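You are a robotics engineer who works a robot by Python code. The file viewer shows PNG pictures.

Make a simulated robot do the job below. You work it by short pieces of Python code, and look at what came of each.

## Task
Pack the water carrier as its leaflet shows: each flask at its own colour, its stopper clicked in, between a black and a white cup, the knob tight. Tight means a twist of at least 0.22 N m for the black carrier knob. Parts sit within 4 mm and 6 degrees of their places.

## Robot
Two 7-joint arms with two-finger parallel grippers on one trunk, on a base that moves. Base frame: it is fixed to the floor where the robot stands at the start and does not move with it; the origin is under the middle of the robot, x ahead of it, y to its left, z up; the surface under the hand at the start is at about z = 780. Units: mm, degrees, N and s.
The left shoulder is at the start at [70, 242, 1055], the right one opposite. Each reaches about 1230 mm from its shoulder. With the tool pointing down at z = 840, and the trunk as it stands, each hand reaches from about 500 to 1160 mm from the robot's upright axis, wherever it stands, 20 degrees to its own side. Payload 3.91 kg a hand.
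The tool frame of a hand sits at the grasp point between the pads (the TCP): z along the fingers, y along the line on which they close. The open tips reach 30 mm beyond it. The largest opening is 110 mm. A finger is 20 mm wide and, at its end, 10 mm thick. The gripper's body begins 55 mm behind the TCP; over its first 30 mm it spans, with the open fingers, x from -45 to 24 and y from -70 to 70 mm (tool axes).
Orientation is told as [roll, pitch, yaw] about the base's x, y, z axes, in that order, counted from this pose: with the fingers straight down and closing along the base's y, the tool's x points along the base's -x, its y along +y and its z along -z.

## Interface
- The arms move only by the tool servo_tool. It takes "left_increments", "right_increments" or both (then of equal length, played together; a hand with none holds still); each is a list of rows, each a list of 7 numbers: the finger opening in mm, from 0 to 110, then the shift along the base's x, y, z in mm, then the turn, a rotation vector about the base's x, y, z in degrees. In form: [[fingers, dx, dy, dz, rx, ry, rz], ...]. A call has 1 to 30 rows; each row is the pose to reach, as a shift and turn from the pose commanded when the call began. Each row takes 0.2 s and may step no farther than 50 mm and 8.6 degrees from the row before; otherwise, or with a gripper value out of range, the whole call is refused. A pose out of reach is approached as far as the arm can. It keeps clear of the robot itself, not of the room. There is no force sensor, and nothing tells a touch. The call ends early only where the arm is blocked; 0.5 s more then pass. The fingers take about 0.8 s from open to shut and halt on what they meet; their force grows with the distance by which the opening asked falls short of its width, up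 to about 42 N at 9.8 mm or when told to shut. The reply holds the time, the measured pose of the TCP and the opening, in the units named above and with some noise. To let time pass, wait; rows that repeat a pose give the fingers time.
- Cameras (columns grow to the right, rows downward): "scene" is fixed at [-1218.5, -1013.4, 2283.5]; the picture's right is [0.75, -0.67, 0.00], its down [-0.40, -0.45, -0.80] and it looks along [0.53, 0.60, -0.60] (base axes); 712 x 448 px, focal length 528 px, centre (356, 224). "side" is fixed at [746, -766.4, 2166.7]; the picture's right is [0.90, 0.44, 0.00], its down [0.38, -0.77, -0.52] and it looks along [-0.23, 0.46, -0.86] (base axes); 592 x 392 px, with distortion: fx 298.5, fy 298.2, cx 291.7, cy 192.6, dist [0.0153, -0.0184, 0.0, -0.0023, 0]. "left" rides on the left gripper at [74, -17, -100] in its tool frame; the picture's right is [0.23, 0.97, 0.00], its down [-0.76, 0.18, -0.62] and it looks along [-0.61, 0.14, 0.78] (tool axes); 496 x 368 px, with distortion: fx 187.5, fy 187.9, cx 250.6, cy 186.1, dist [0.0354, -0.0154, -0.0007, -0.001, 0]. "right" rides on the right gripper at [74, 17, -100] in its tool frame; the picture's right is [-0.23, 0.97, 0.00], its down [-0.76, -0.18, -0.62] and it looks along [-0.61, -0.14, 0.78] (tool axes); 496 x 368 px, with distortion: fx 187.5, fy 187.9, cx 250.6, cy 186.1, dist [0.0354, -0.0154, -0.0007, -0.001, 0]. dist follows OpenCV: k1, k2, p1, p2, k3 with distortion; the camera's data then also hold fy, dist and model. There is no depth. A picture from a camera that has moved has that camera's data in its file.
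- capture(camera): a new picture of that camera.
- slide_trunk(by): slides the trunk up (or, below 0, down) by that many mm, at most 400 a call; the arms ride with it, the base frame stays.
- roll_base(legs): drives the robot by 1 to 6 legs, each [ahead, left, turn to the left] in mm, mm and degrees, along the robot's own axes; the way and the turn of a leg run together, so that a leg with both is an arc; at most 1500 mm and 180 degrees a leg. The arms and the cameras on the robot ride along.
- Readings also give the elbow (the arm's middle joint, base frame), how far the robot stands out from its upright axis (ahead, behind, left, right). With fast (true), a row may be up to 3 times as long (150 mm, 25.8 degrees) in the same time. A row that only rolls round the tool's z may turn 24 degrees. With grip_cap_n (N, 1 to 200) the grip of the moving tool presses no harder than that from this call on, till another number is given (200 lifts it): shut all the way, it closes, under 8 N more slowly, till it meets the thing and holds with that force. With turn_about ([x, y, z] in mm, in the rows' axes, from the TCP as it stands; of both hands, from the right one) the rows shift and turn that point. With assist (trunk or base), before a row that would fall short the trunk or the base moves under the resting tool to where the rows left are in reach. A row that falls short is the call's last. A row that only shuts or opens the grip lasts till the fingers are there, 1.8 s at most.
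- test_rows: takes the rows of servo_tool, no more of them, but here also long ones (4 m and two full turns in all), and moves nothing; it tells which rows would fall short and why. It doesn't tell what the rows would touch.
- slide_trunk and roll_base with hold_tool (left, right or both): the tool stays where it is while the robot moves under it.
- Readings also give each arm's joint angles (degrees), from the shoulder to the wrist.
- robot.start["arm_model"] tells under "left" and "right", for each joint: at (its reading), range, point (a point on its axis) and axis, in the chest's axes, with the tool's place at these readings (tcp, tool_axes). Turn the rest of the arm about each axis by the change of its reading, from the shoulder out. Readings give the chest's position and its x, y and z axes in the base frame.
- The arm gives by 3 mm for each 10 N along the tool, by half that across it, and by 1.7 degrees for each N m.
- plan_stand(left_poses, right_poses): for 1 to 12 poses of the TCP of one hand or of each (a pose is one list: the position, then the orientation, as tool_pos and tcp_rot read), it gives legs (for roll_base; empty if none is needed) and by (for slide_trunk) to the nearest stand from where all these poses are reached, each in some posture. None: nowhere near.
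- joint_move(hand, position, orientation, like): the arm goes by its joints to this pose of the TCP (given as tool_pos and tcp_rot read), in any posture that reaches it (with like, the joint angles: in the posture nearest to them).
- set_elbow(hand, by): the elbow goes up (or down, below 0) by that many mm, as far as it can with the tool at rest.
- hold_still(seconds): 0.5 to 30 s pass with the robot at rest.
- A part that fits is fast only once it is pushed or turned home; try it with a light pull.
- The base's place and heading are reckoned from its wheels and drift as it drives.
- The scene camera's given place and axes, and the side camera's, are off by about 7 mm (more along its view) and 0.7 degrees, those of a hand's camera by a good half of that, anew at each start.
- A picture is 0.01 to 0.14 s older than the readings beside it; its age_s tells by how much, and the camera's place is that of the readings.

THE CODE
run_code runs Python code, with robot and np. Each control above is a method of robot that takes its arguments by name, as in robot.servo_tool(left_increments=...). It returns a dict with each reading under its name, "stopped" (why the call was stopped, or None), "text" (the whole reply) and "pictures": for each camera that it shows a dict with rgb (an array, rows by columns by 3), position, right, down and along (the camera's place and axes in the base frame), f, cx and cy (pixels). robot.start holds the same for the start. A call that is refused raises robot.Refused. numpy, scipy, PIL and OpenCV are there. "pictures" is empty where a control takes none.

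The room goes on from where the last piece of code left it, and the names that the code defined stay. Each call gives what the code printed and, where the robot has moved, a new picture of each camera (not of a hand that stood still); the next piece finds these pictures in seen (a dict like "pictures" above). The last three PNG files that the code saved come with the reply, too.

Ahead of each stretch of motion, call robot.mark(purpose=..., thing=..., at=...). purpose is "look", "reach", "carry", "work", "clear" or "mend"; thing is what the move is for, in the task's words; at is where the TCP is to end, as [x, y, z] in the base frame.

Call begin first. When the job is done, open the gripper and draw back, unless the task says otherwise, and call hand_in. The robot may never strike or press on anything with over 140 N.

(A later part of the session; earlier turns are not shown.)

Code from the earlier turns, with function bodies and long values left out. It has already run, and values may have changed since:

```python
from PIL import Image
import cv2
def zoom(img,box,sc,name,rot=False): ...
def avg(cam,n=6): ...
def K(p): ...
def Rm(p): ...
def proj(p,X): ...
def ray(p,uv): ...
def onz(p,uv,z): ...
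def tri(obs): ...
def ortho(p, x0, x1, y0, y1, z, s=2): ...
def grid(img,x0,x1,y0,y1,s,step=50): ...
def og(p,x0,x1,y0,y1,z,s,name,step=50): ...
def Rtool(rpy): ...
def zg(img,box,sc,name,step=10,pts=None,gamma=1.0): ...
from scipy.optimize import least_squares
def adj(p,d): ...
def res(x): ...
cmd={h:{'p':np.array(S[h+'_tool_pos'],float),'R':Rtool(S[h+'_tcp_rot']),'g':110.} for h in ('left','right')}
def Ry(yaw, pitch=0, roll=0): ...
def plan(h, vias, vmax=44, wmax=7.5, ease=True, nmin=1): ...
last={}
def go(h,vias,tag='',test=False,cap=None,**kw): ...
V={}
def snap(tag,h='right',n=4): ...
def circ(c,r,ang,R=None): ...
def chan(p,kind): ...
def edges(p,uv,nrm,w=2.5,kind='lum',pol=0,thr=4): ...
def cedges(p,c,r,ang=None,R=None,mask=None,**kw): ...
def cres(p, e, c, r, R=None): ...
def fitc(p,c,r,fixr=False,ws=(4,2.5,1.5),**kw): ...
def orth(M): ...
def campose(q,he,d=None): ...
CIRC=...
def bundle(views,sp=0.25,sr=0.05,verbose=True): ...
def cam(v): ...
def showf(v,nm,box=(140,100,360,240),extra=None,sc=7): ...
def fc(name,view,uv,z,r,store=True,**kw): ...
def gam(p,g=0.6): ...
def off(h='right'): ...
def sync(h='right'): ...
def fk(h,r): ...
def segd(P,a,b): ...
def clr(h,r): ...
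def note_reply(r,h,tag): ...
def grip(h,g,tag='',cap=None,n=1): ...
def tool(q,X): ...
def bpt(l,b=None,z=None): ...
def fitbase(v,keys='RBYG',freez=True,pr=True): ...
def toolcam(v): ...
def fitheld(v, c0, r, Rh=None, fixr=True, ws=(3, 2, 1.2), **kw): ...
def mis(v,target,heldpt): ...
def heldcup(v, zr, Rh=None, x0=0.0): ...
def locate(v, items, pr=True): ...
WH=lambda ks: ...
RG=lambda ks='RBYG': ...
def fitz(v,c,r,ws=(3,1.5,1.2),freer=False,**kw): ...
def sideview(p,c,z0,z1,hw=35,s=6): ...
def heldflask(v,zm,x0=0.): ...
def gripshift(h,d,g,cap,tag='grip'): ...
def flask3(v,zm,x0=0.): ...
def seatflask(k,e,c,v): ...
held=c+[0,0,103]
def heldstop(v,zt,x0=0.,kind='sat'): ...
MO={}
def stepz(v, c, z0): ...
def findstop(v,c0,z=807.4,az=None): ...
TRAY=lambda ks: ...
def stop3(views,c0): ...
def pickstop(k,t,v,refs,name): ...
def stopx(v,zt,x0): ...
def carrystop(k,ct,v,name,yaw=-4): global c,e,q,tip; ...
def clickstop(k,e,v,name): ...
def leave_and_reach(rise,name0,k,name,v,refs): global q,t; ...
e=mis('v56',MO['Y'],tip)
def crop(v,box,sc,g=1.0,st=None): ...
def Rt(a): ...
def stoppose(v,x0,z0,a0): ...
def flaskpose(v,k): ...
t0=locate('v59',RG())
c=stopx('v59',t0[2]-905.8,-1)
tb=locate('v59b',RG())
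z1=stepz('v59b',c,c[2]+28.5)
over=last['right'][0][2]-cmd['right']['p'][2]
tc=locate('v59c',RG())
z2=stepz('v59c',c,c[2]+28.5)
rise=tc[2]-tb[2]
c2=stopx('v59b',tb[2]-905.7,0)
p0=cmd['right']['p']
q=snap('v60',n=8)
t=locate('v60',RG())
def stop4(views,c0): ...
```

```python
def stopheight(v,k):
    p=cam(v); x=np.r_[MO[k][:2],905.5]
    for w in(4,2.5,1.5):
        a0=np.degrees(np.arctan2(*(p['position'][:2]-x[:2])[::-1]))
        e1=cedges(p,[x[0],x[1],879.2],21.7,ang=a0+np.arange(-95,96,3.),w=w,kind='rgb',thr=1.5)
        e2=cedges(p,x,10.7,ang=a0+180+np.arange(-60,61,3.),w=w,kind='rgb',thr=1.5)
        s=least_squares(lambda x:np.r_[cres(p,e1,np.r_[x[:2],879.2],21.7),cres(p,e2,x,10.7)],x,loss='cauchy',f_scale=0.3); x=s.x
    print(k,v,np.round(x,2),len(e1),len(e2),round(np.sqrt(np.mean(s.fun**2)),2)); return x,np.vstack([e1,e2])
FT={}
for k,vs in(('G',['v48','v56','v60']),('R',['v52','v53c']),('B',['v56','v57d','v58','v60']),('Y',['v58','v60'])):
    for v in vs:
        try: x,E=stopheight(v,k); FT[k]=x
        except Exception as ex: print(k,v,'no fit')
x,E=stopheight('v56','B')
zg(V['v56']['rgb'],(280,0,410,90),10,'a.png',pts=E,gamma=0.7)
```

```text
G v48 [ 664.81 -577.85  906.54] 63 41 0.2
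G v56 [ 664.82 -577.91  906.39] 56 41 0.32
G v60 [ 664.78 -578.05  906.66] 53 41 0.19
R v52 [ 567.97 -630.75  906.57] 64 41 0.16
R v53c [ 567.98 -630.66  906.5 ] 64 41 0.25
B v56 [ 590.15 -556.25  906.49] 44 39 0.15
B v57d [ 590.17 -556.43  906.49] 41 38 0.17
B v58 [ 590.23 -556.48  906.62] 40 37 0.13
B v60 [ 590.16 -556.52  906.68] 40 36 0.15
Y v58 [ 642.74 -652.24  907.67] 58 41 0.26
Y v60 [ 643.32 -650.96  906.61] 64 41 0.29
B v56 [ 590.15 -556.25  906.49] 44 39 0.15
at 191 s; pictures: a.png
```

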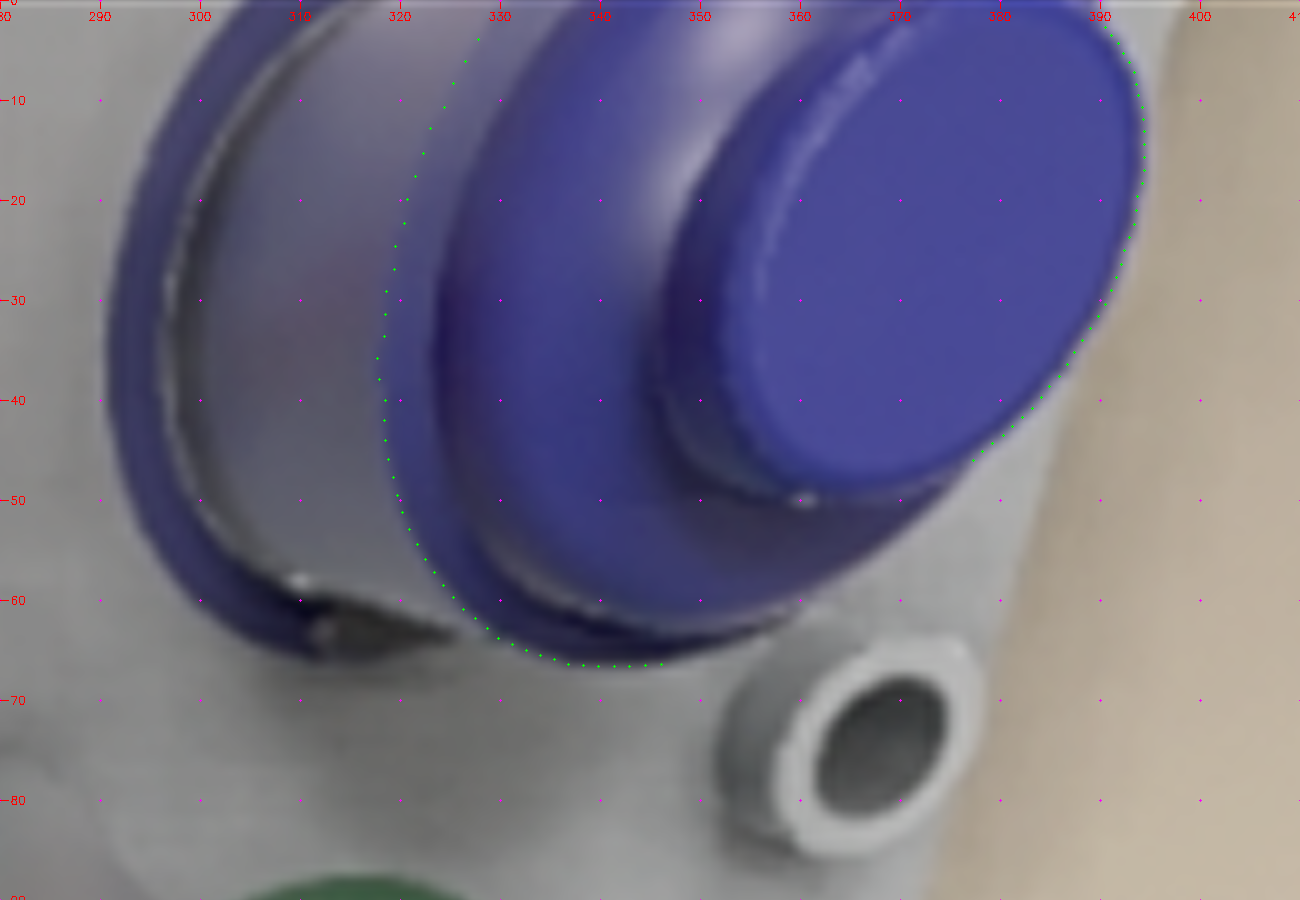

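```python
def polar(v,k,z0=783,z1=822,r=22.3):
    p=gam(cam(v),0.8); c=CIRC[k]; A,Z=np.meshgrid(np.arange(-180,180,0.25),np.arange(z1,z0,-0.2))
    X=np.c_[c[0]+r*np.cos(np.radians(A.ravel())),c[1]+r*np.sin(np.radians(A.ravel())),Z.ravel()]
    uv=proj(p,X).reshape(*A.shape,2).astype(np.float32); im=cv2.remap(p['rgb'],uv[...,0],uv[...,1],cv2.INTER_CUBIC)
    vis=((p['position'][:2]-X[:,:2])*(X[:,:2]-c[:2])).sum(1).reshape(A.shape)>-200; im[~vis]//=3
    for a in range(-180,180,20): cv2.putText(im,str(a),(int((a+180)*4),12),0,0.4,(255,0,0),1); cv2.line(im,(int((a+180)*4),0),(int((a+180)*4),20),(255,0,0),1)
    cv2.putText(im,k+' '+v,(5,40),0,0.6,(0,255,0),1); return im
Image.fromarray(np.vstack([polar('v18','w1',r=25),polar('v2','w1',r=25),polar('v39','w3',r=25),polar('v18','w3',r=25),polar('v10','w4',r=25)])).save('a.png')
og(gam(cam('v50'),0.8),600,740,-50,220,795,5,'b.png',step=10)
```

```text
at 191 s; pictures: a.png, b.png
```

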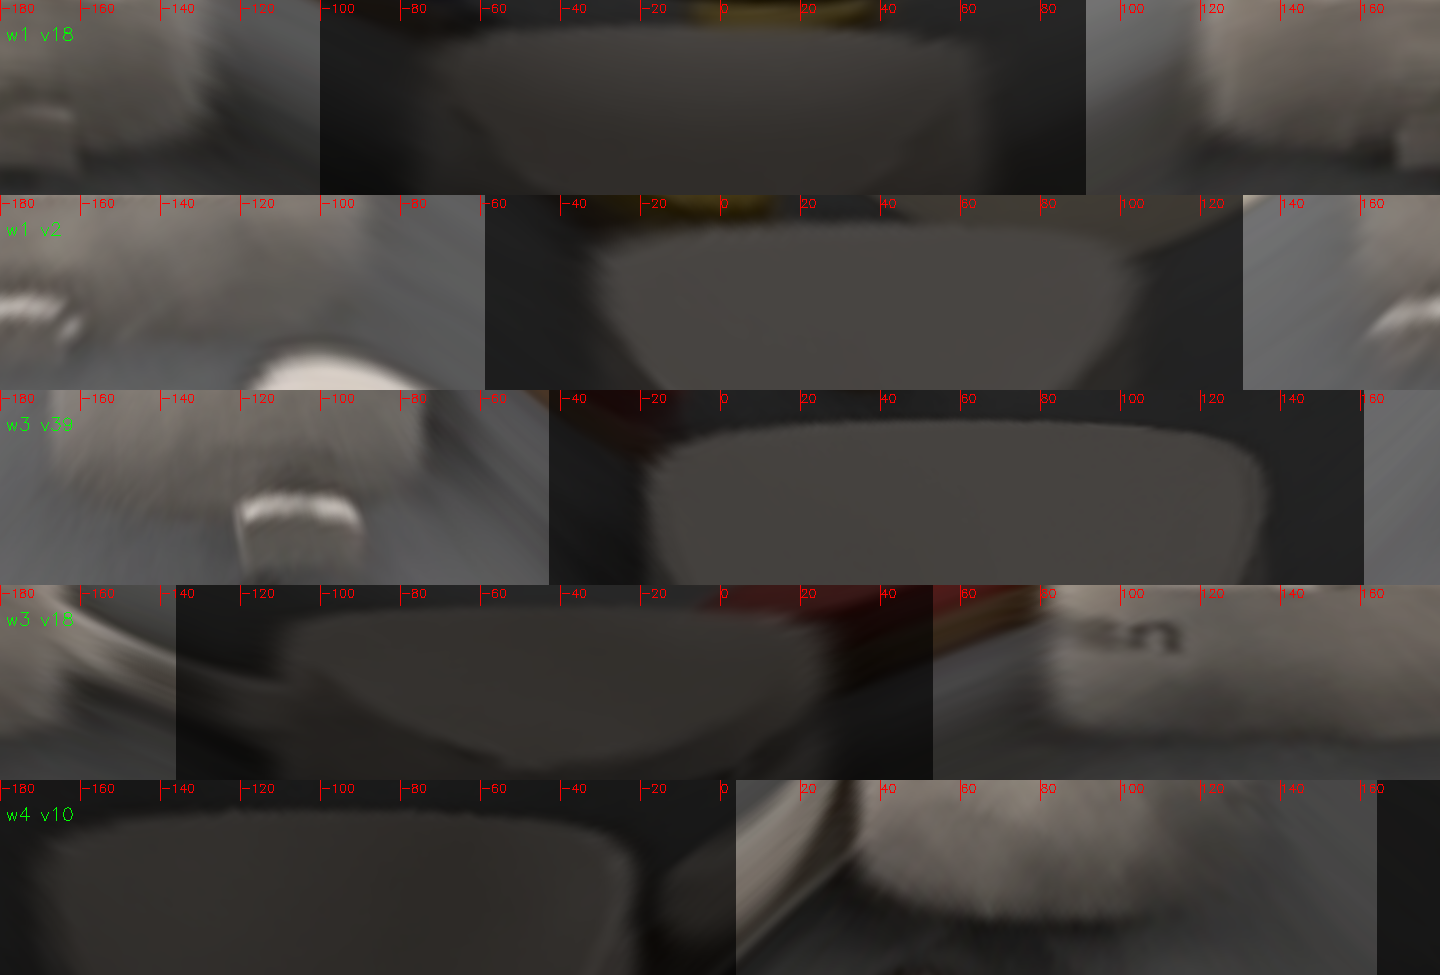

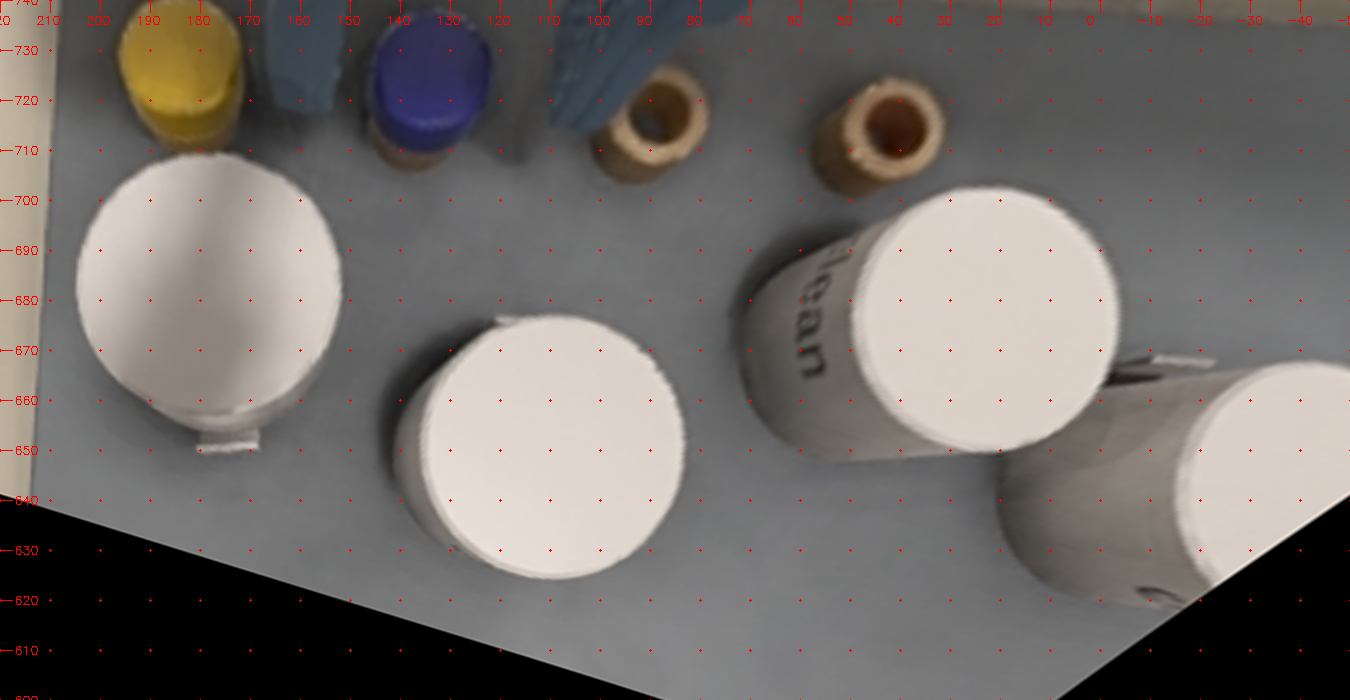

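```python
PL=[(CIRC['plate'][:3],62.05,dict(pol=-1))]
def reachwhite(k,yaw0,yaw,v,refs,lift=30,extra=[]):
    global t,q
    G=CIRC[k][:3]+[0,0,16]; Rk=Ry(yaw)
    robot.mark(purpose='reach',thing='white cup',at=G.tolist())
    p0=cmd['right']['p']; f=lambda a:Ry(yaw0+a*(yaw-yaw0))
    vias=[(p0+[0,0,lift],None),((0.85*p0[0]+0.15*G[0],p0[1]+60,1012),f(0.08),56),((0.6*p0[0]+0.4*G[0],-335,1052),f(0.45)),((G[0]-3,G[1]-35,965),f(0.95),57),((G[0],G[1]-1.5,900),Rk),(G+[0,-1.5,24],Rk)]
    go('right',vias,'over')
    q=snap(v); t=locate(v,WH(refs)+extra); print(tool(dict(q,tcp=t),CIRC[k][:3]))
def whiteheld(v,zt,x0):
    c=fitheld(v,(x0,0.4,zt),22.0,pol=0,kind='lum',ws=(3,2,1.2),ang=np.r_[np.arange(-60,45,4.),np.arange(130,231,4.)]); return c
def pickwhite(k,t,v,refs,extra=[]):
    d=CIRC[k][:3]+[0,0,16]-t; p0=cmd['right']['p']
    assert np.hypot(d[0],d[1])<6
    go('right',[(p0+d*[1,1,0.3],),(p0+d,)],'down',vmax=14)
    grip('right',0,'grip',cap=30)
    q=snap(v); t=locate(v,WH(refs)+extra) if refs or extra else q['tcp']; ct=tool(dict(q,tcp=t),CIRC[k][:3]); print(ct)
    assert 41<last['right'][2]<45
    return whiteheld(v,ct[2],ct[0])
def carrywhite(f,c0,yaw0,yaw,v):
    global c,e,q,held
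    held=c0+[0,0,34]; Rp=Ry(yaw); T=np.r_[FT[f][:2],912]-Rp@held+[0,-1,0]
    robot.mark(purpose='carry',thing='white cup',at=[float(T[0]),float(T[1]),float(T[2]-32)])
    p0=cmd['right']['p']; g=lambda a:Ry(yaw0+a*(yaw-yaw0))
    vias=[(p0+[0,0,50],None),((0.85*p0[0]+0.15*T[0],p0[1]-70,985),g(0.15)),((0.5*p0[0]+0.5*T[0],-340,1065),g(0.6)),((T[0]+2,T[1]+22,1020),g(0.98)),((T[0],T[1],985),Rp),(T,Rp)]
    go('right',vias,'hover')
    q=snap(v); locate(v,RG()); c=whiteheld(v,c0[2],c0[0]); held=c+[0,0,34]
    e=mis(v,np.r_[FT[f][:2],879.5],held)
    zg(q['rgb'],(180,80,320,220),7,'a.png',gamma=0.8,pts=np.vstack([proj(cam(v),circ([*FT[f][:2],879.2],21.7,np.arange(0,360,10.))),proj(toolcam(v),np.vstack([circ(c,22,np.arange(0,360,15.)),circ(held,22,np.arange(0,360,15.))]))]))
reachwhite('w4',-8,15,'v61',['w4','w3','w2'],extra=PL)
c0=pickwhite('w4',t,'v62',['w3','w2'],extra=PL)
carrywhite('G',c0,15,2.2,'v63')
```

```text
over t 195.8 pos [639.8  -9.4 859.4] err [-1.3 -0.7  0.1] rot [0.2, 0.0, 15.0] rerr [ 0.2  0.1 -0. ] w 56.2 J [  76   31  -98  113 -107   81 -112] elb [ 534 -491 1144] rod 128 chest 1259.3  
v61 shift [ 0.36  1.32 -0.66] tcp [640.16  -8.08 858.74] n 207 215 0.23
[-1.12239626  0.42759371 39.39770295]
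down t 196.9 pos [642.1  -7.1 835.8] err [ 0.1  0.8 -0.2] rot [0.1, 0.0, 15.0] rerr [ 0.1  0.  -0. ] w 56.2 J [  75   31  -98  111 -109   80 -112] elb [ 533 -489 1131] rod 112 chest 1259.3  
grip t 197.9 pos [642.9  -8.2 835.1] err [ 0.9 -0.3 -0.9] rot [0.2, 0.3, 15.0] rerr [ 0.1  0.3 -0. ] w 43.0 J [  75   31  -98  111 -108   80 -112] elb [ 533 -491 1129] rod 112 chest 1259.2  
v62 shift [-1.48  0.58  0.02] tcp [641.42  -7.62 835.12] n 141 147 0.24
[ 0.13177631  0.39764578 15.77760609]
held [-0.62 -0.02 15.78] r 22.0 n 51 53 rms 0.26
hover t 202.7 pos [ 662.8 -579.4  961.2] err [-1.4 -0.3 -0.6] rot [0.0, 0.3, 2.2] rerr [-0.   0.3  0. ] w 43.0 J [  83   80  -93  107  -94   81 -155] elb [ 200 -770 1238] rod 287 chest 1256.4  
v63 shift [ 0.66 -0.07  0.77] tcp [ 663.46 -579.47  961.97] n 158 187 0.19
held [-0.56 -0.11 15.78] r 22.0 n 46 47 rms 0.22
to go [  1.02   1.52 -32.69]
at 203 s; pictures: scene, right, side, a.png
```

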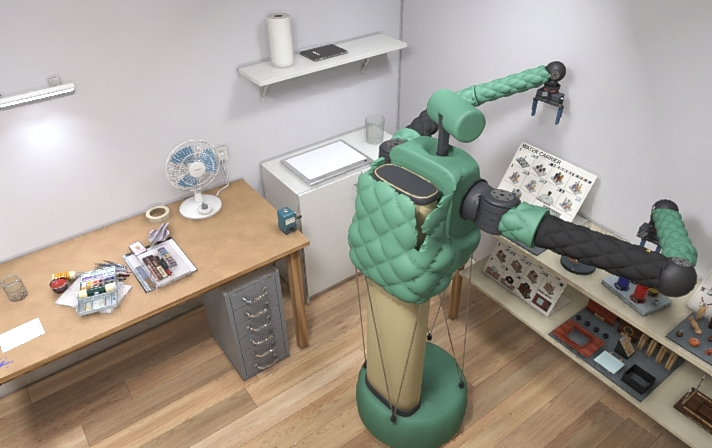

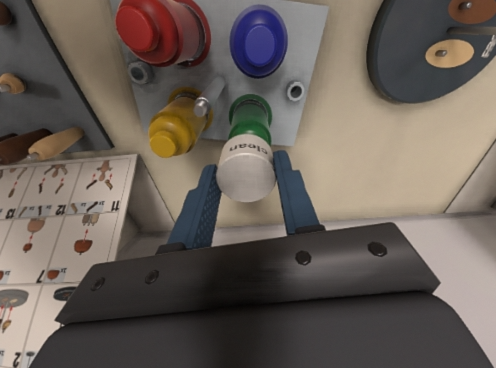

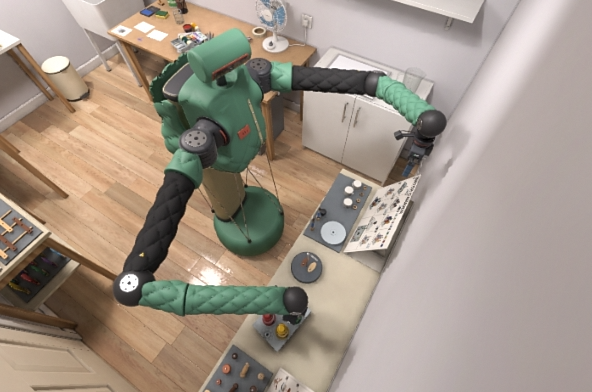

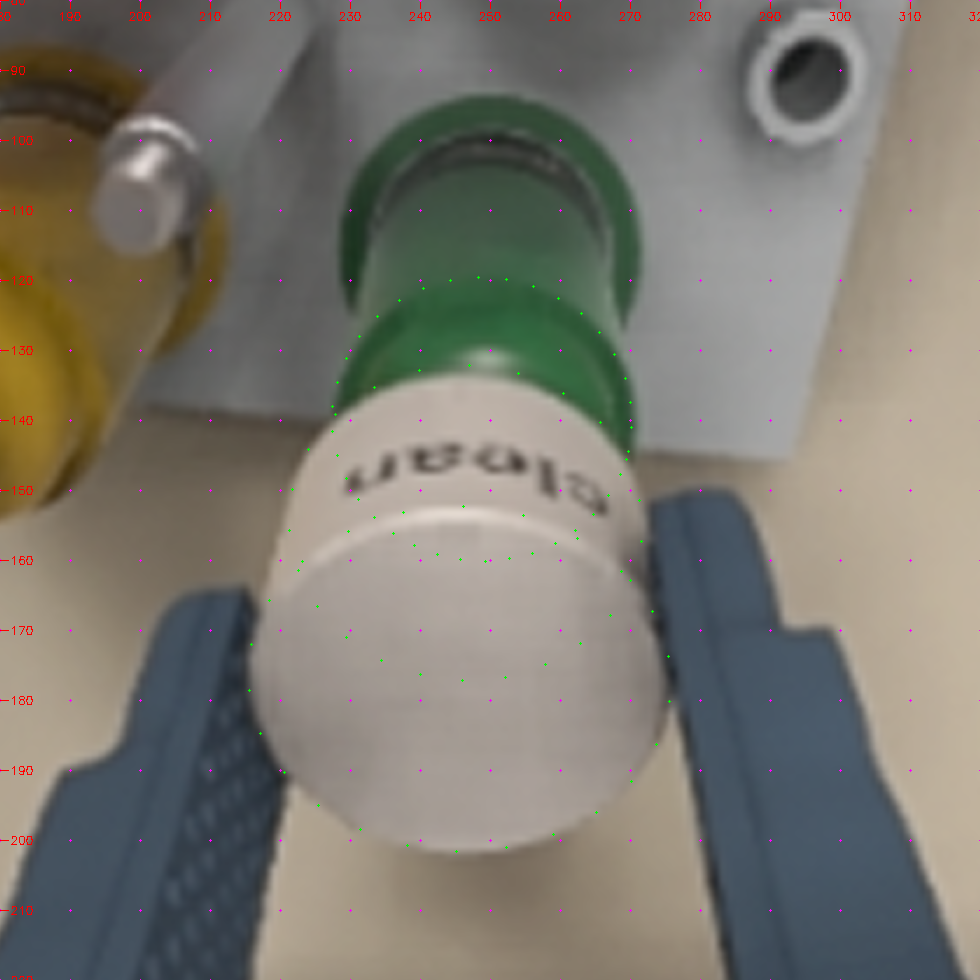

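```python
def seatwhite(f,e,v):
    global c
    p0=cmd['right']['p']
    go('right',[(p0+e+[0,0,20],),(p0+e+[0,0,-0.5],)],'on',vmax=9)
    q=snap(v); locate(v,RG()); c=whiteheld(v,c[2],c[0]); e=mis(v,np.r_[FT[f][:2],879.5],c+[0,0,34])
    zg(q['rgb'],(180,80,320,220),7,'a.png',gamma=0.8,pts=proj(toolcam(v),np.vstack([circ(c,22,np.arange(0,360,15.)),circ(c+[0,0,34],22,np.arange(0,360,15.))])))
    return e
e=seatwhite('G',e,'v64')
```

```text
on t 204.2 pos [ 665.2 -577.1  927.1] err [ 0.   0.4 -1.5] rot [0.0, 0.3, 2.2] rerr [-0.   0.3  0. ] w 43.0 J [  80   79  -94  106  -96   78 -154] elb [ 205 -766 1232] rod 265 chest 1256.4  
v64 shift [-0.34 -0.52 -0.75] tcp [ 664.86 -577.62  926.35] n 150 177 0.26
held [-0.55 -0.11 15.78] r 22.0 n 51 52 rms 0.19
to go [-0.37 -0.33  2.93]
at 204 s; pictures: scene, right, side, a.png
```

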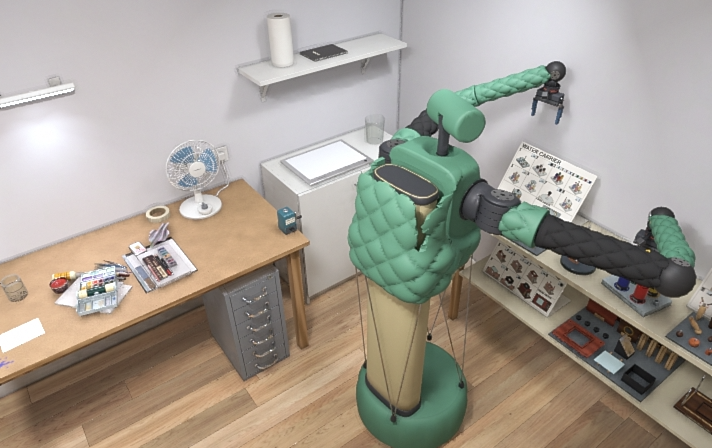

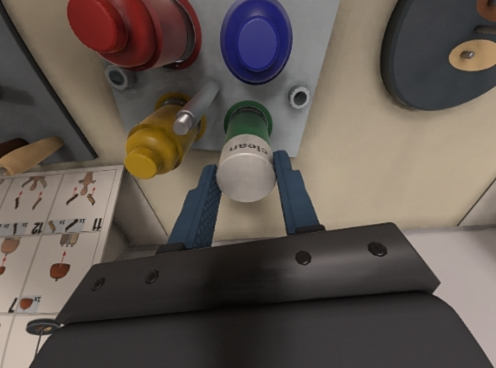

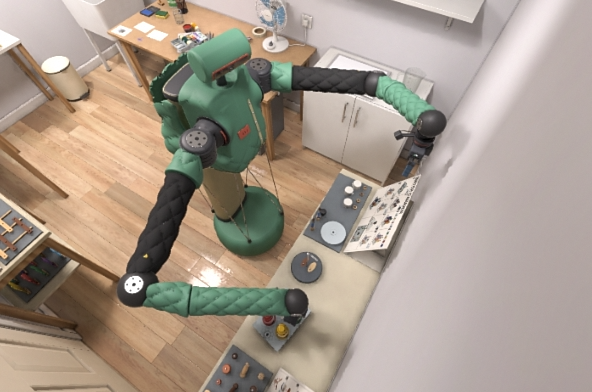

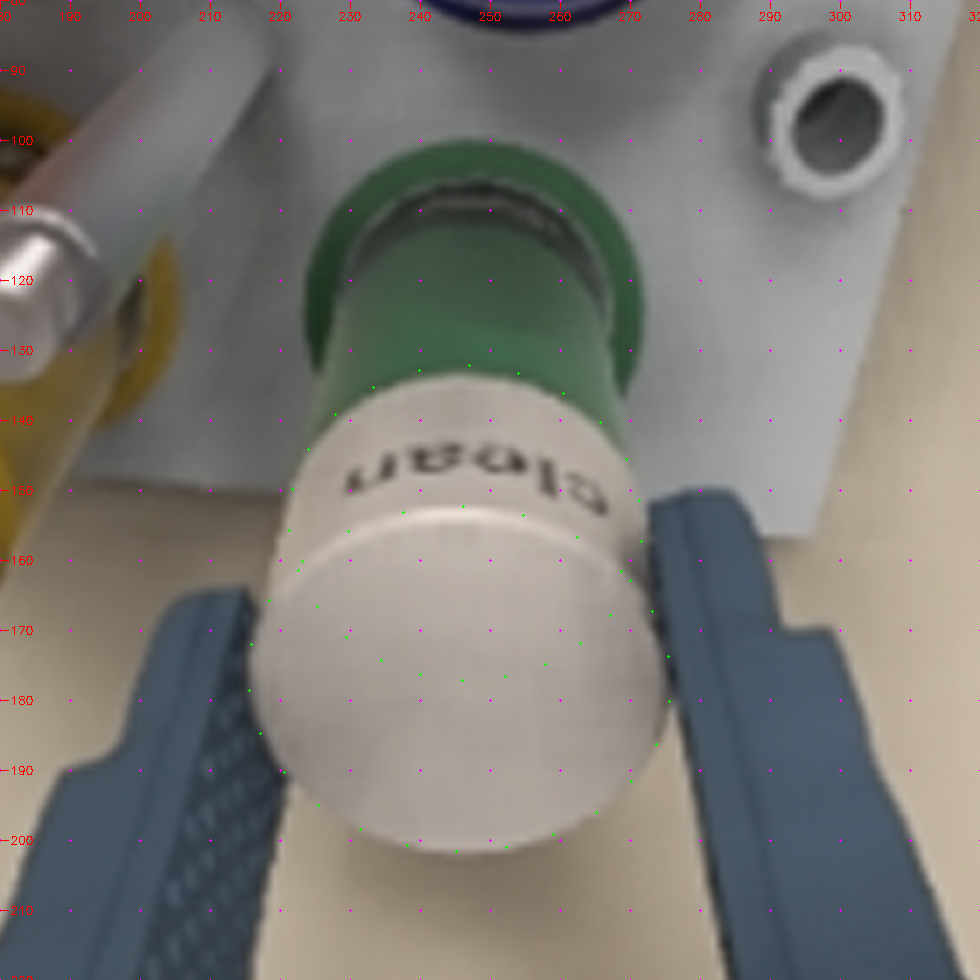

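```python
robot.mark(purpose='clear',thing='white cup',at=[665,-577,975])
grip('right',55,'open')
q=snap('v65'); locate('v65',RG()); fitz('v65',[*FT['G'][:2],911],22.0,kind='lum',pol=0)
reachwhite('w2',2.2,-75,'v66',['w1','w3','w2'],lift=35)
c0=pickwhite('w2',t,'v67',['w1','w3'])
carrywhite('Y',c0,-75,-87.8,'v68')
```

```text
open t 205.2 pos [ 664.3 -576.6  927.1] err [-0.9  0.9 -1.5] rot [0.5, 0.0, 2.2] rerr [ 0.5  0.  -0. ] w 55.4 J [  80   79  -94  106  -95   78 -155] elb [ 205 -768 1232] rod 265 chest 1256.5  
v65 shift [-0.04 -0.67  0.4 ] tcp [ 664.26 -577.27  927.5 ] n 135 148 0.19
circle [ 666.01 -577.69  909.28   22.  ] n 39 50 0.15
over t 210.7 pos [648.5 115.  859.7] err [-0.4 -2.   0.3] rot [0.1, -0.1, -75.2] rerr [-0.1 -0.1 -0.2] w 56.1 J [  76   18  -97  104 -106   83  -18] elb [ 578 -376 1128] rod 141 chest 1257.3  
v66 shift [ 0.94  1.07 -1.65] tcp [649.44 116.07 858.05] n 147 162 0.23
[ 2.56022383  0.05494994 38.68470275]
down t 211.8 pos [649.2 120.8 837.8] err [0.8 1.3 1.1] rot [0.0, -0.1, -75.2] rerr [-0.1 -0.  -0.2] w 56.1 J [  75   18  -97  103 -107   82  -18] elb [ 577 -372 1116] rod 131 chest 1257.3  
grip t 213.6 pos [649.6 120.8 837.8] err [1.2 1.3 1.1] rot [-0.3, 0.0, -75.1] rerr [-0.1  0.3 -0.1] w 42.9 J [  75   18  -97  102 -107   82  -18] elb [ 578 -370 1119] rod 131 chest 1257.3  
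v67 shift [-0.32 -0.47 -0.64] tcp [649.28 120.33 837.16] n 80 85 0.19
[-1.66642309 -0.72281124 17.80354462]
held [-2.25  0.17 17.8 ] r 22.0 n 37 40 rms 0.18
hover t 219.5 pos [ 639.7 -648.   963.9] err [-3.4  1.7  0.1] rot [0.2, 0.3, -87.6] rerr [ 0.3 -0.2  0.2] w 42.9 J [ 75  85 -84 105 -94  80 -72] elb [ 153 -779 1242] rod 339 chest 1261.8  
v68 shift [ 0.26 -0.34  1.52] tcp [ 639.96 -648.34  965.42] n 119 137 0.17
held [-2.29 -0.22 17.8 ] r 22.0 n 44 47 rms 0.23
to go [  3.32  -0.59 -34.1 ]
at 219 s; pictures: scene, right, side, a.png
```

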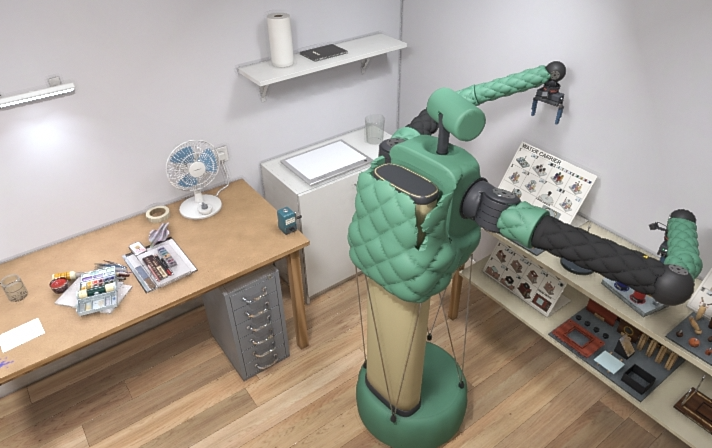

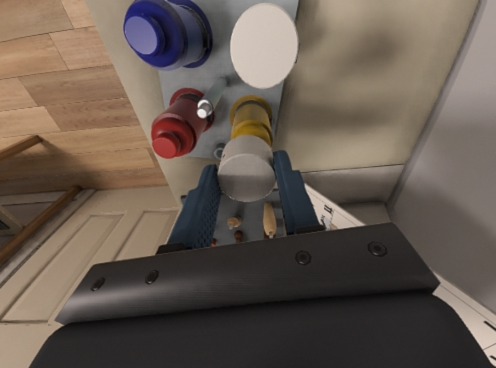

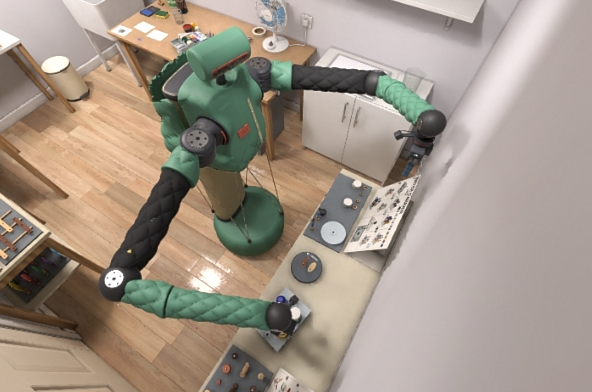

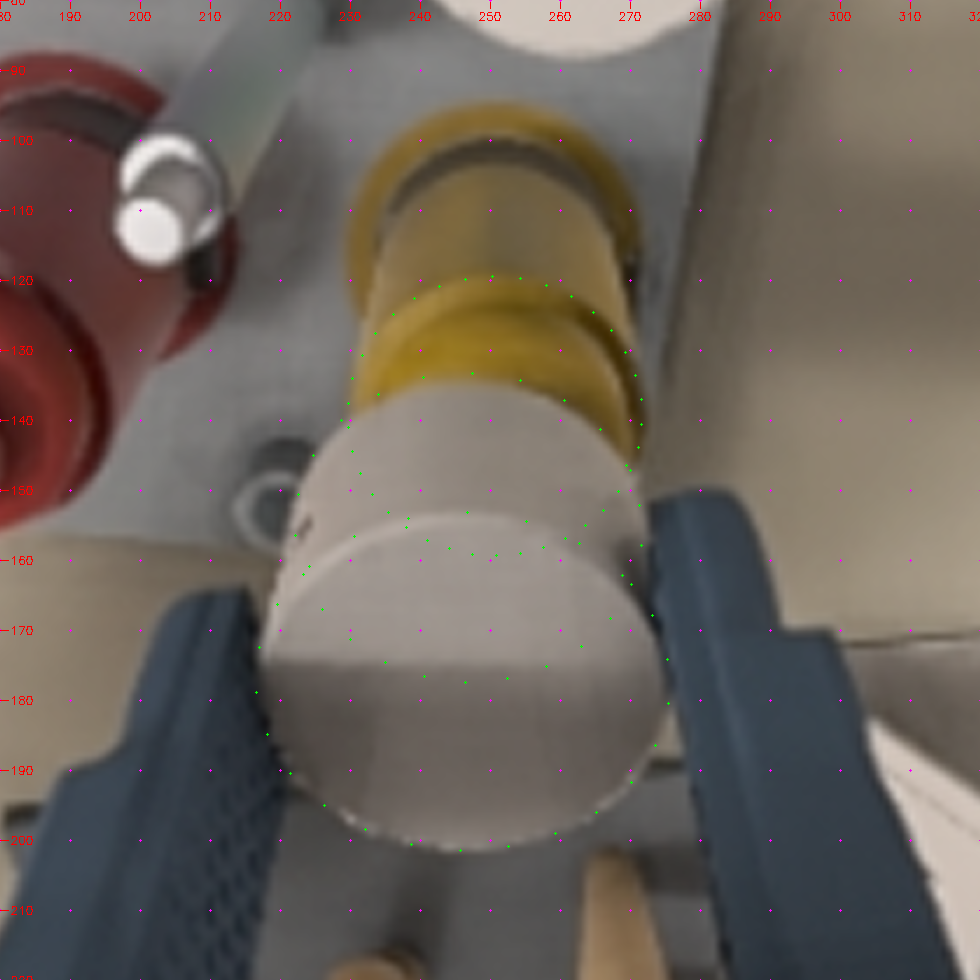

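```python
fitz('v68',[*FT['G'][:2],911],22.0,kind='lum',pol=-1)
e=seatwhite('Y',e+[0.3,0,-1.8],'v69')
assert e[2]>0.3 and np.hypot(e[0],e[1])<3
robot.mark(purpose='clear',thing='white cup',at=[643,-651,975])
grip('right',55,'open')
reachwhite('w3',-87.8,-150.5,'v70',['w1','w3'],lift=35)
c0=pickwhite('w3',t,'v71',['w1'])
carrywhite('B',c0,-150.5,-61.5,'v72')
```

```text
circle [ 665.67 -577.92  908.62   22.  ] n 54 60 0.18
on t 221.1 pos [ 646.5 -648.5  926.2] err [-0.2  1.8 -1.2] rot [0.1, 0.3, -87.6] rerr [ 0.3 -0.1  0.2] w 42.9 J [ 72  84 -85 103 -95  77 -72] elb [ 166 -776 1234] rod 323 chest 1261.8  
v69 shift [-0.7  -0.92  1.72] tcp [ 645.8  -649.42  927.92] n 124 129 0.15
held [-2.21 -0.41 17.8 ] r 22.0 n 40 41 rms 0.3
to go [-2.24  0.42  3.39]
open t 222.0 pos [ 646.4 -648.4  926.1] err [-0.3  1.9 -1.3] rot [0.1, 0.3, -87.6] rerr [ 0.3 -0.1  0.2] w 55.2 J [ 72  84 -85 103 -95  77 -72] elb [ 166 -776 1234] rod 323 chest 1261.8  
over t 227.5 pos [668.4  45.3 858. ] err [-1.7  0.2 -1.3] rot [0.0, 0.1, -150.3] rerr [ 0.  -0.1  0.2] w 56.1 J [  70   26  -90  106 -110   87   51] elb [ 546 -443 1094] rod 101 chest 1263.3  
v70 shift [ 1.03  0.56 -0.02] tcp [669.43  45.86 857.98] n 103 112 0.21
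[ 0.89378791 -0.26551054 38.66284654]
down t 228.6 pos [670.7  47.7 835.3] err [-0.1  1.9 -1.4] rot [0.0, 0.0, -150.3] rerr [0.  0.  0.2] w 56.1 J [  70   25  -91  105 -111   85   51] elb [ 544 -436 1085] rod 93 chest 1262.8  
grip t 229.8 pos [670.7  47.1 836.1] err [-0.1  1.3 -0.6] rot [-0.2, -0.1, -150.3] rerr [0.1 0.2 0.2] w 43.4 J [  70   25  -91  104 -111   85   51] elb [ 545 -439 1087] rod 93 chest 1262.8  
v71 shift [ 0.35  1.01 -0.84] tcp [671.05  48.11 835.26] n 49 51 0.17
[-1.53928305  0.94303236 15.93730303]
held [-1.79 -0.04 15.94] r 22.0 n 42 47 rms 0.31
hover t 234.9 pos [ 588.5 -554.1  961. ] err [-0.8  1.8 -0.9] rot [0.2, 0.0, -61.5] rerr [ 0.1 -0.2  0. ] w 43.4 J [ 73  86 -84 118 -97  80 -86] elb [ 143 -776 1244] rod 265 chest 1260.3  
v72 shift [0.6  0.34 1.23] tcp [ 589.1  -553.76  962.23] n 109 112 0.16
held [-1.84 -0.12 15.94] r 22.0 n 48 50 rms 0.2
to go [  0.14  -1.18 -32.79]
at 235 s; pictures: scene, right, side, a.png
```

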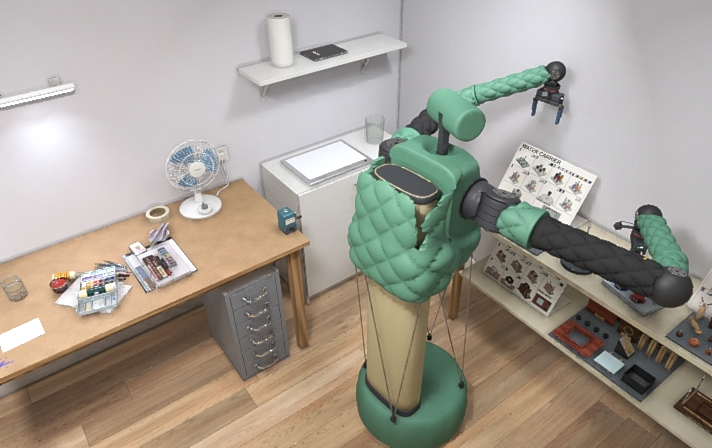

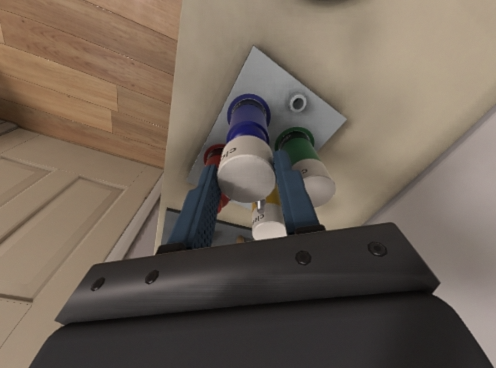

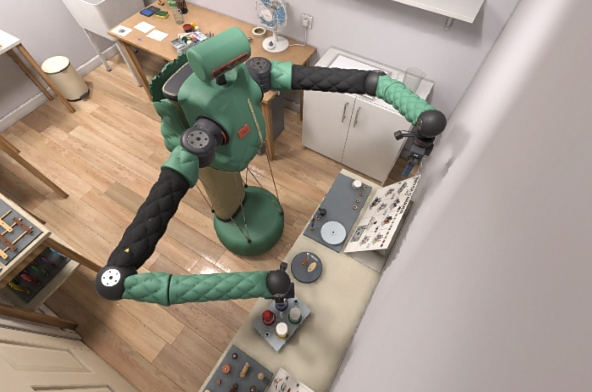

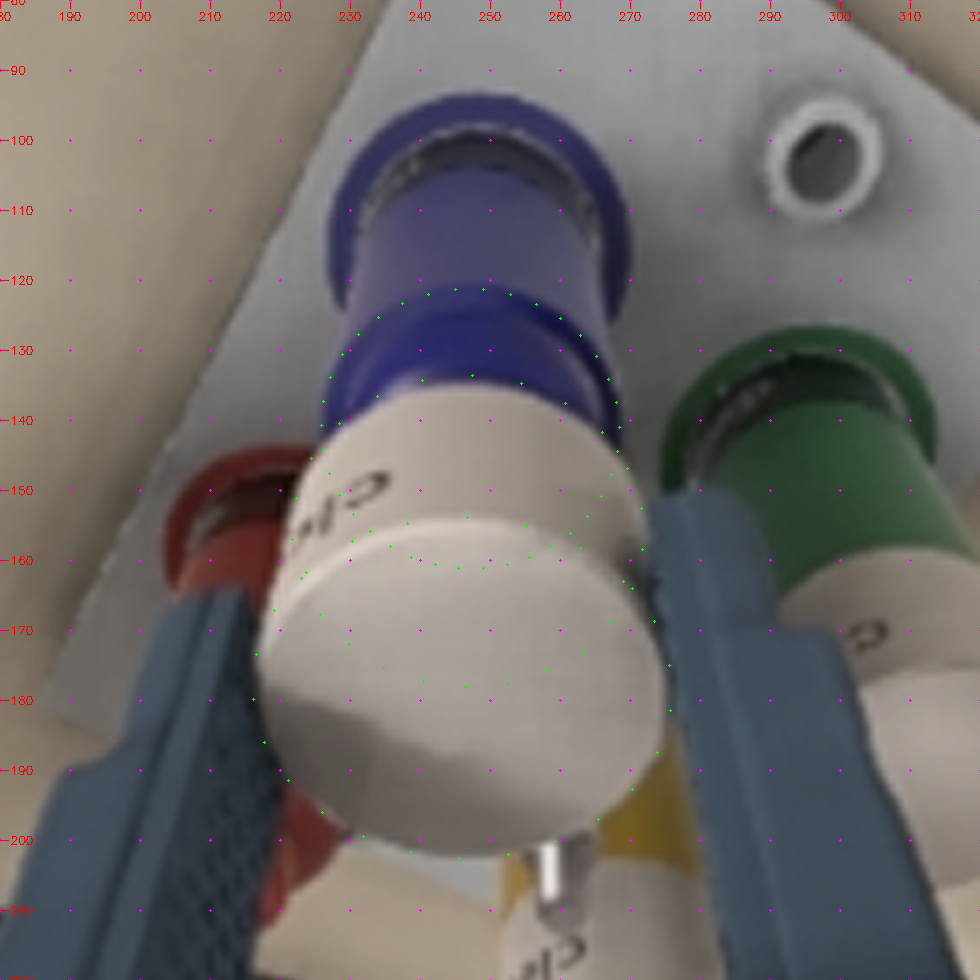

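```python
e=seatwhite('B',e+[0,0,-2],'v73')
assert e[2]>0.3 and np.hypot(e[0],e[1])<3
robot.mark(purpose='clear',thing='white cup',at=[590,-556,975])
grip('right',55,'open')
reachwhite('w1',-61.5,-167,'v74',['w1'],lift=35)
print(last['r']['text'])
```

```text
on t 236.6 pos [ 589.2 -554.6  925. ] err [-0.3  2.5 -1.6] rot [0.2, 0.0, -61.5] rerr [ 0.1 -0.2  0. ] w 43.4 J [ 70  85 -85 117 -99  77 -86] elb [ 146 -781 1235] rod 245 chest 1260.3  
v73 shift [-0.37 -0.71  2.35] tcp [ 588.83 -555.31  927.35] n 104 109 0.14
held [-1.87 -0.19 15.94] r 22.0 n 47 51 rms 0.19
to go [0.45 0.43 2.09]
open t 237.1 pos [ 589.6 -554.9  925. ] err [ 0.1  2.2 -1.6] rot [0.2, 0.1, -61.5] rerr [ 0.2 -0.1 -0. ] w 55.2 J [ 70  85 -85 116 -98  77 -86] elb [ 146 -781 1235] rod 244 chest 1260.3  
over t 243.0 pos [677.3 177.4 861.2] err [1.3 3.1 1.9] rot [0.2, -0.1, -166.9] rerr [-0.2  0.1  0.1] w 56.2 J [  72   12  -91   96 -109   87   71] elb [ 579 -316 1093] rod 123 chest 1263.8  
v74 shift [-0.43 -0.15 -1.16] tcp [676.87 177.25 860.04] n 36 43 0.2
[-1.07604787  1.12601801 40.70140127]
clock: 243.0
left_tool_pos: [846.9, 60.1, 1267.7]
left_tcp_rot: [-0.1, 0.1, 0.0]
left_gripper_width: 109.9
left_joint angles: [87.9, 24.4, -64.2, 86.4, 85.6, -114.5, 60.4]
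left_elbow: [574.9, 439.0, 1261.9]
right_tool_pos: [677.3, 177.4, 861.2]
right_tcp_rot: [0.2, -0.1, -166.9]
right_gripper_width: 56.2
right_joint angles: [71.5, 11.8, -90.7, 95.5, -109.2, 87.2, 71.1]
right_elbow: [579.4, -316.4, 1092.6]
right joints allow a turn about the tool's z of: [120.0, -240.0]
trunk travel left (down, up): [-708.0, 232.0]
robot x, y, heading: [-0.5, 2.0, -0.5]
stands out: [912.0, 270.0, 534.0, 382.0]
chest position: [14.4, 2.0, 1263.8]
chest axes: [[0.9999, 0.0, -0.0114], [0.0, 1.0, -0.0013], [0.0114, 0.0013, 0.9999]]
at 243 s; pictures: scene, right, side, a.png
```

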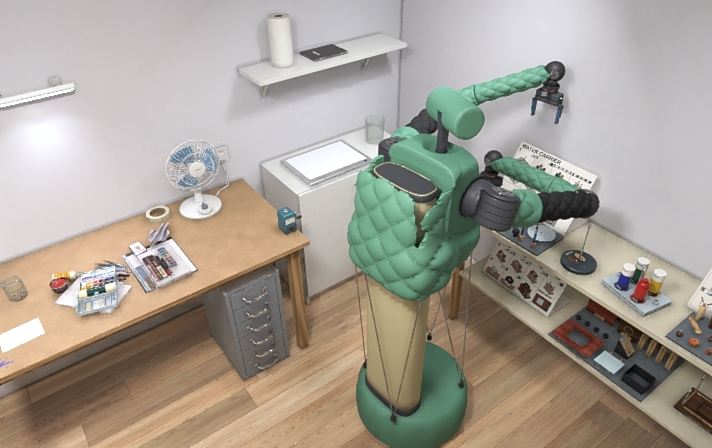

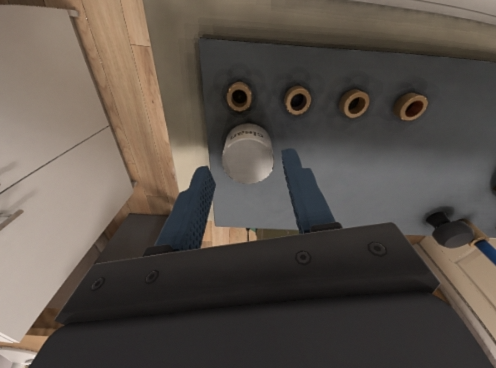

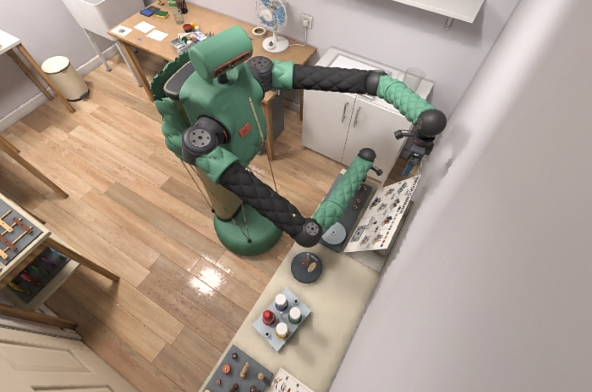

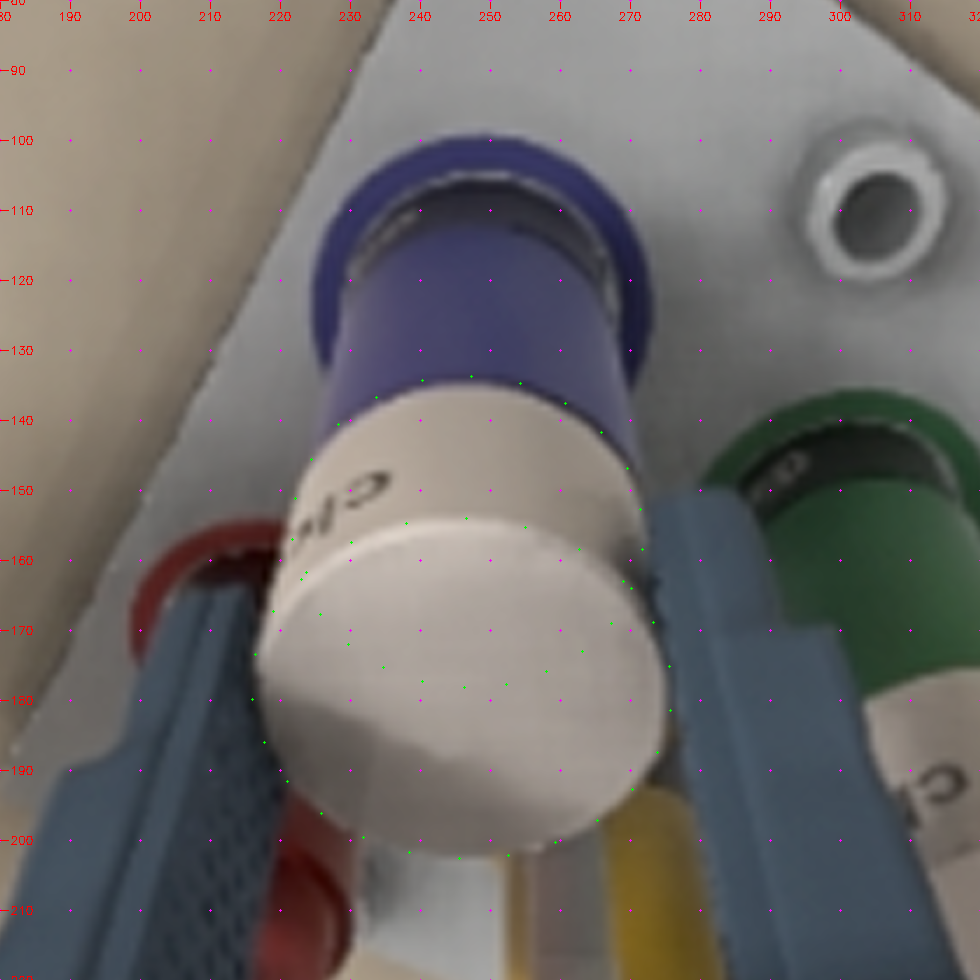

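```python
c0=pickwhite('w1',t,'v75',[])
carrywhite('R',c0,-167,-6.5,'v76')
```

```text
down t 244.1 pos [675.9 175.1 832.8] err [ 0.7  2.3 -1.9] rot [0.2, -0.1, -166.9] rerr [-0.2  0.1  0.1] w 56.2 J [  70   12  -92   94 -111   86   71] elb [ 573 -317 1079] rod 113 chest 1263.8  
grip t 245.5 pos [674.7 174.9 834.8] err [-0.5  2.1  0.1] rot [0.3, -0.2, -166.9] rerr [-0.3  0.1  0.1] w 42.9 J [  70   12  -92   94 -110   86   71] elb [ 577 -314 1080] rod 114 chest 1263.8  
[ 1.5541092  -0.6065264  15.44585478]
held [ 2.89  1.42 15.45] r 22.0 n 22 28 rms 0.28
hover t 252.1 pos [ 570.  -631.1  961.3] err [-0.7  2.3 -0.1] rot [0.0, 0.0, -6.5] rerr [0. 0. 0.] w 42.9 J [  71   91  -83  114  -95   78 -150] elb [  95 -786 1260] rod 329 chest 1265.2  
v76 shift [1.15 0.16 0.11] tcp [ 571.15 -630.94  961.41] n 122 129 0.13
held [ 2.86  1.44 15.45] r 22.0 n 21 24 rms 0.31
to go [ -0.49  -1.47 -32.46]
at 252 s; pictures: scene, right, side, a.png
```

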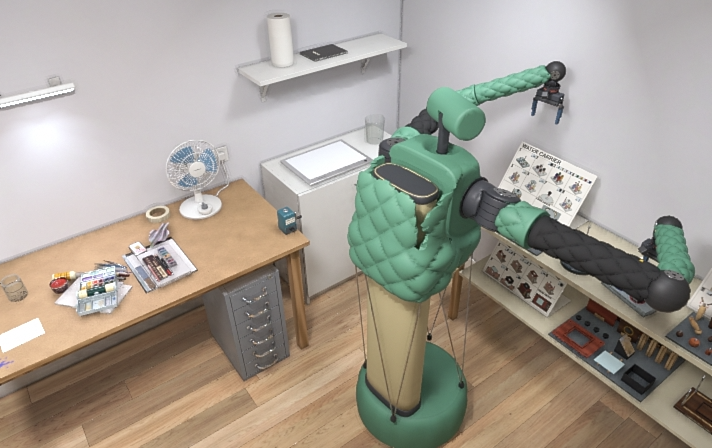

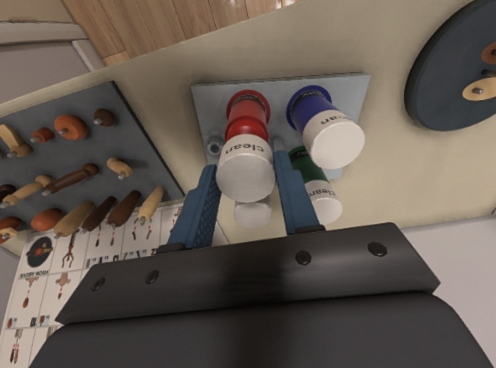

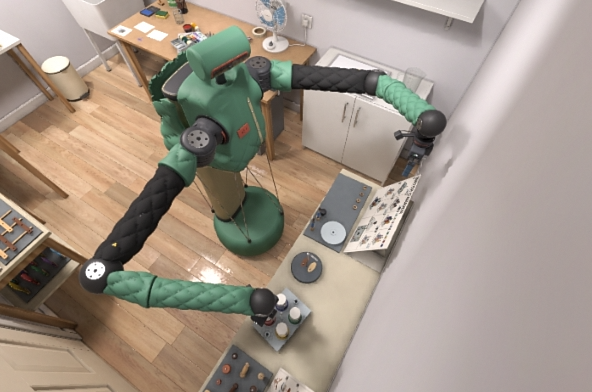

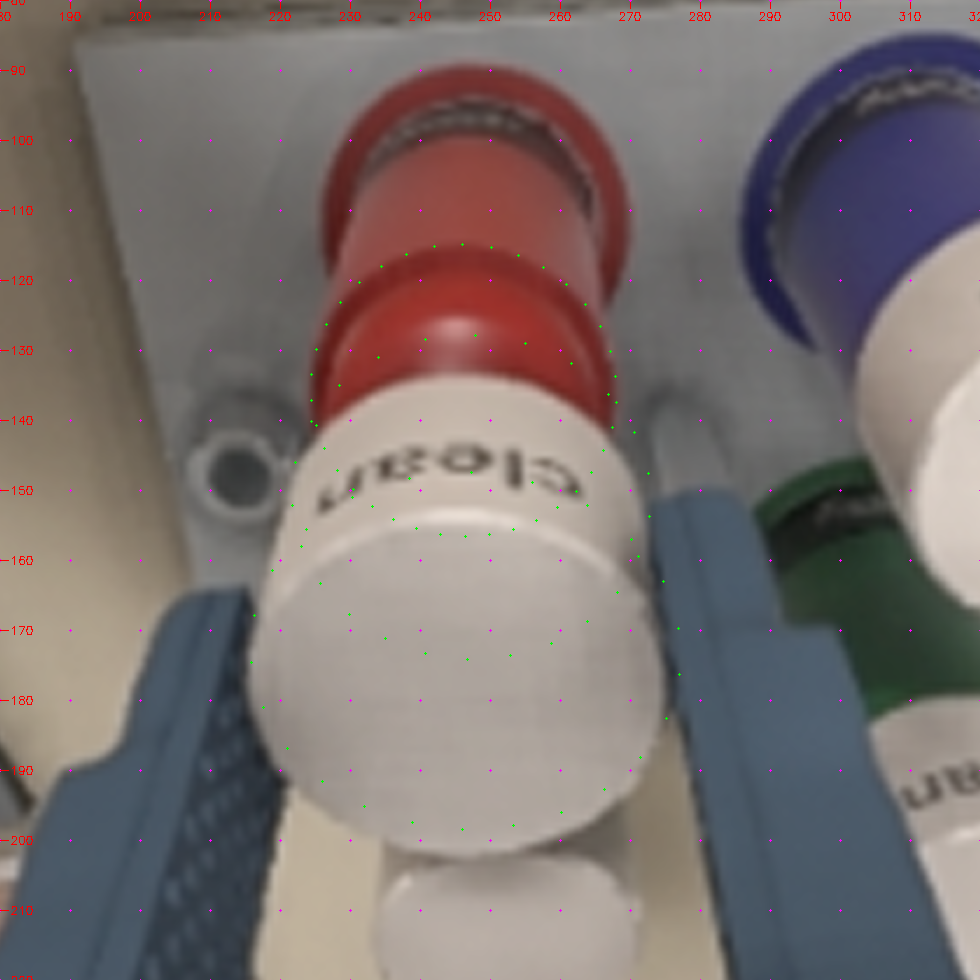

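```python
c=whiteheld('v76',15.3,-0.5); e=mis('v76',np.r_[FT['R'][:2],879.5],c+[0,0,34])
assert abs(c[1])<0.6 and abs(c[0]+0.5)<1
e=seatwhite('R',e+[0,0,-2.3],'v77')
```

```text
held [-0.52 -0.07 15.3 ] r 22.0 n 41 43 rms 0.22
to go [ -3.67   0.41 -32.61]
on t 253.6 pos [ 566.9 -631.5  924. ] err [-0.1  1.5 -2. ] rot [0.0, 0.0, -6.5] rerr [0. 0. 0.] w 42.9 J [  68   91  -84  113  -97   74 -150] elb [ 101 -785 1259] rod 312 chest 1265.2  
v77 shift [-0.49  0.05  1.16] tcp [ 566.41 -631.45  925.16] n 120 122 0.14
held [-0.54  0.   15.3 ] r 22.0 n 46 46 rms 0.24
to go [1.03 0.85 3.64]
at 254 s; pictures: scene, right, side, a.png
```

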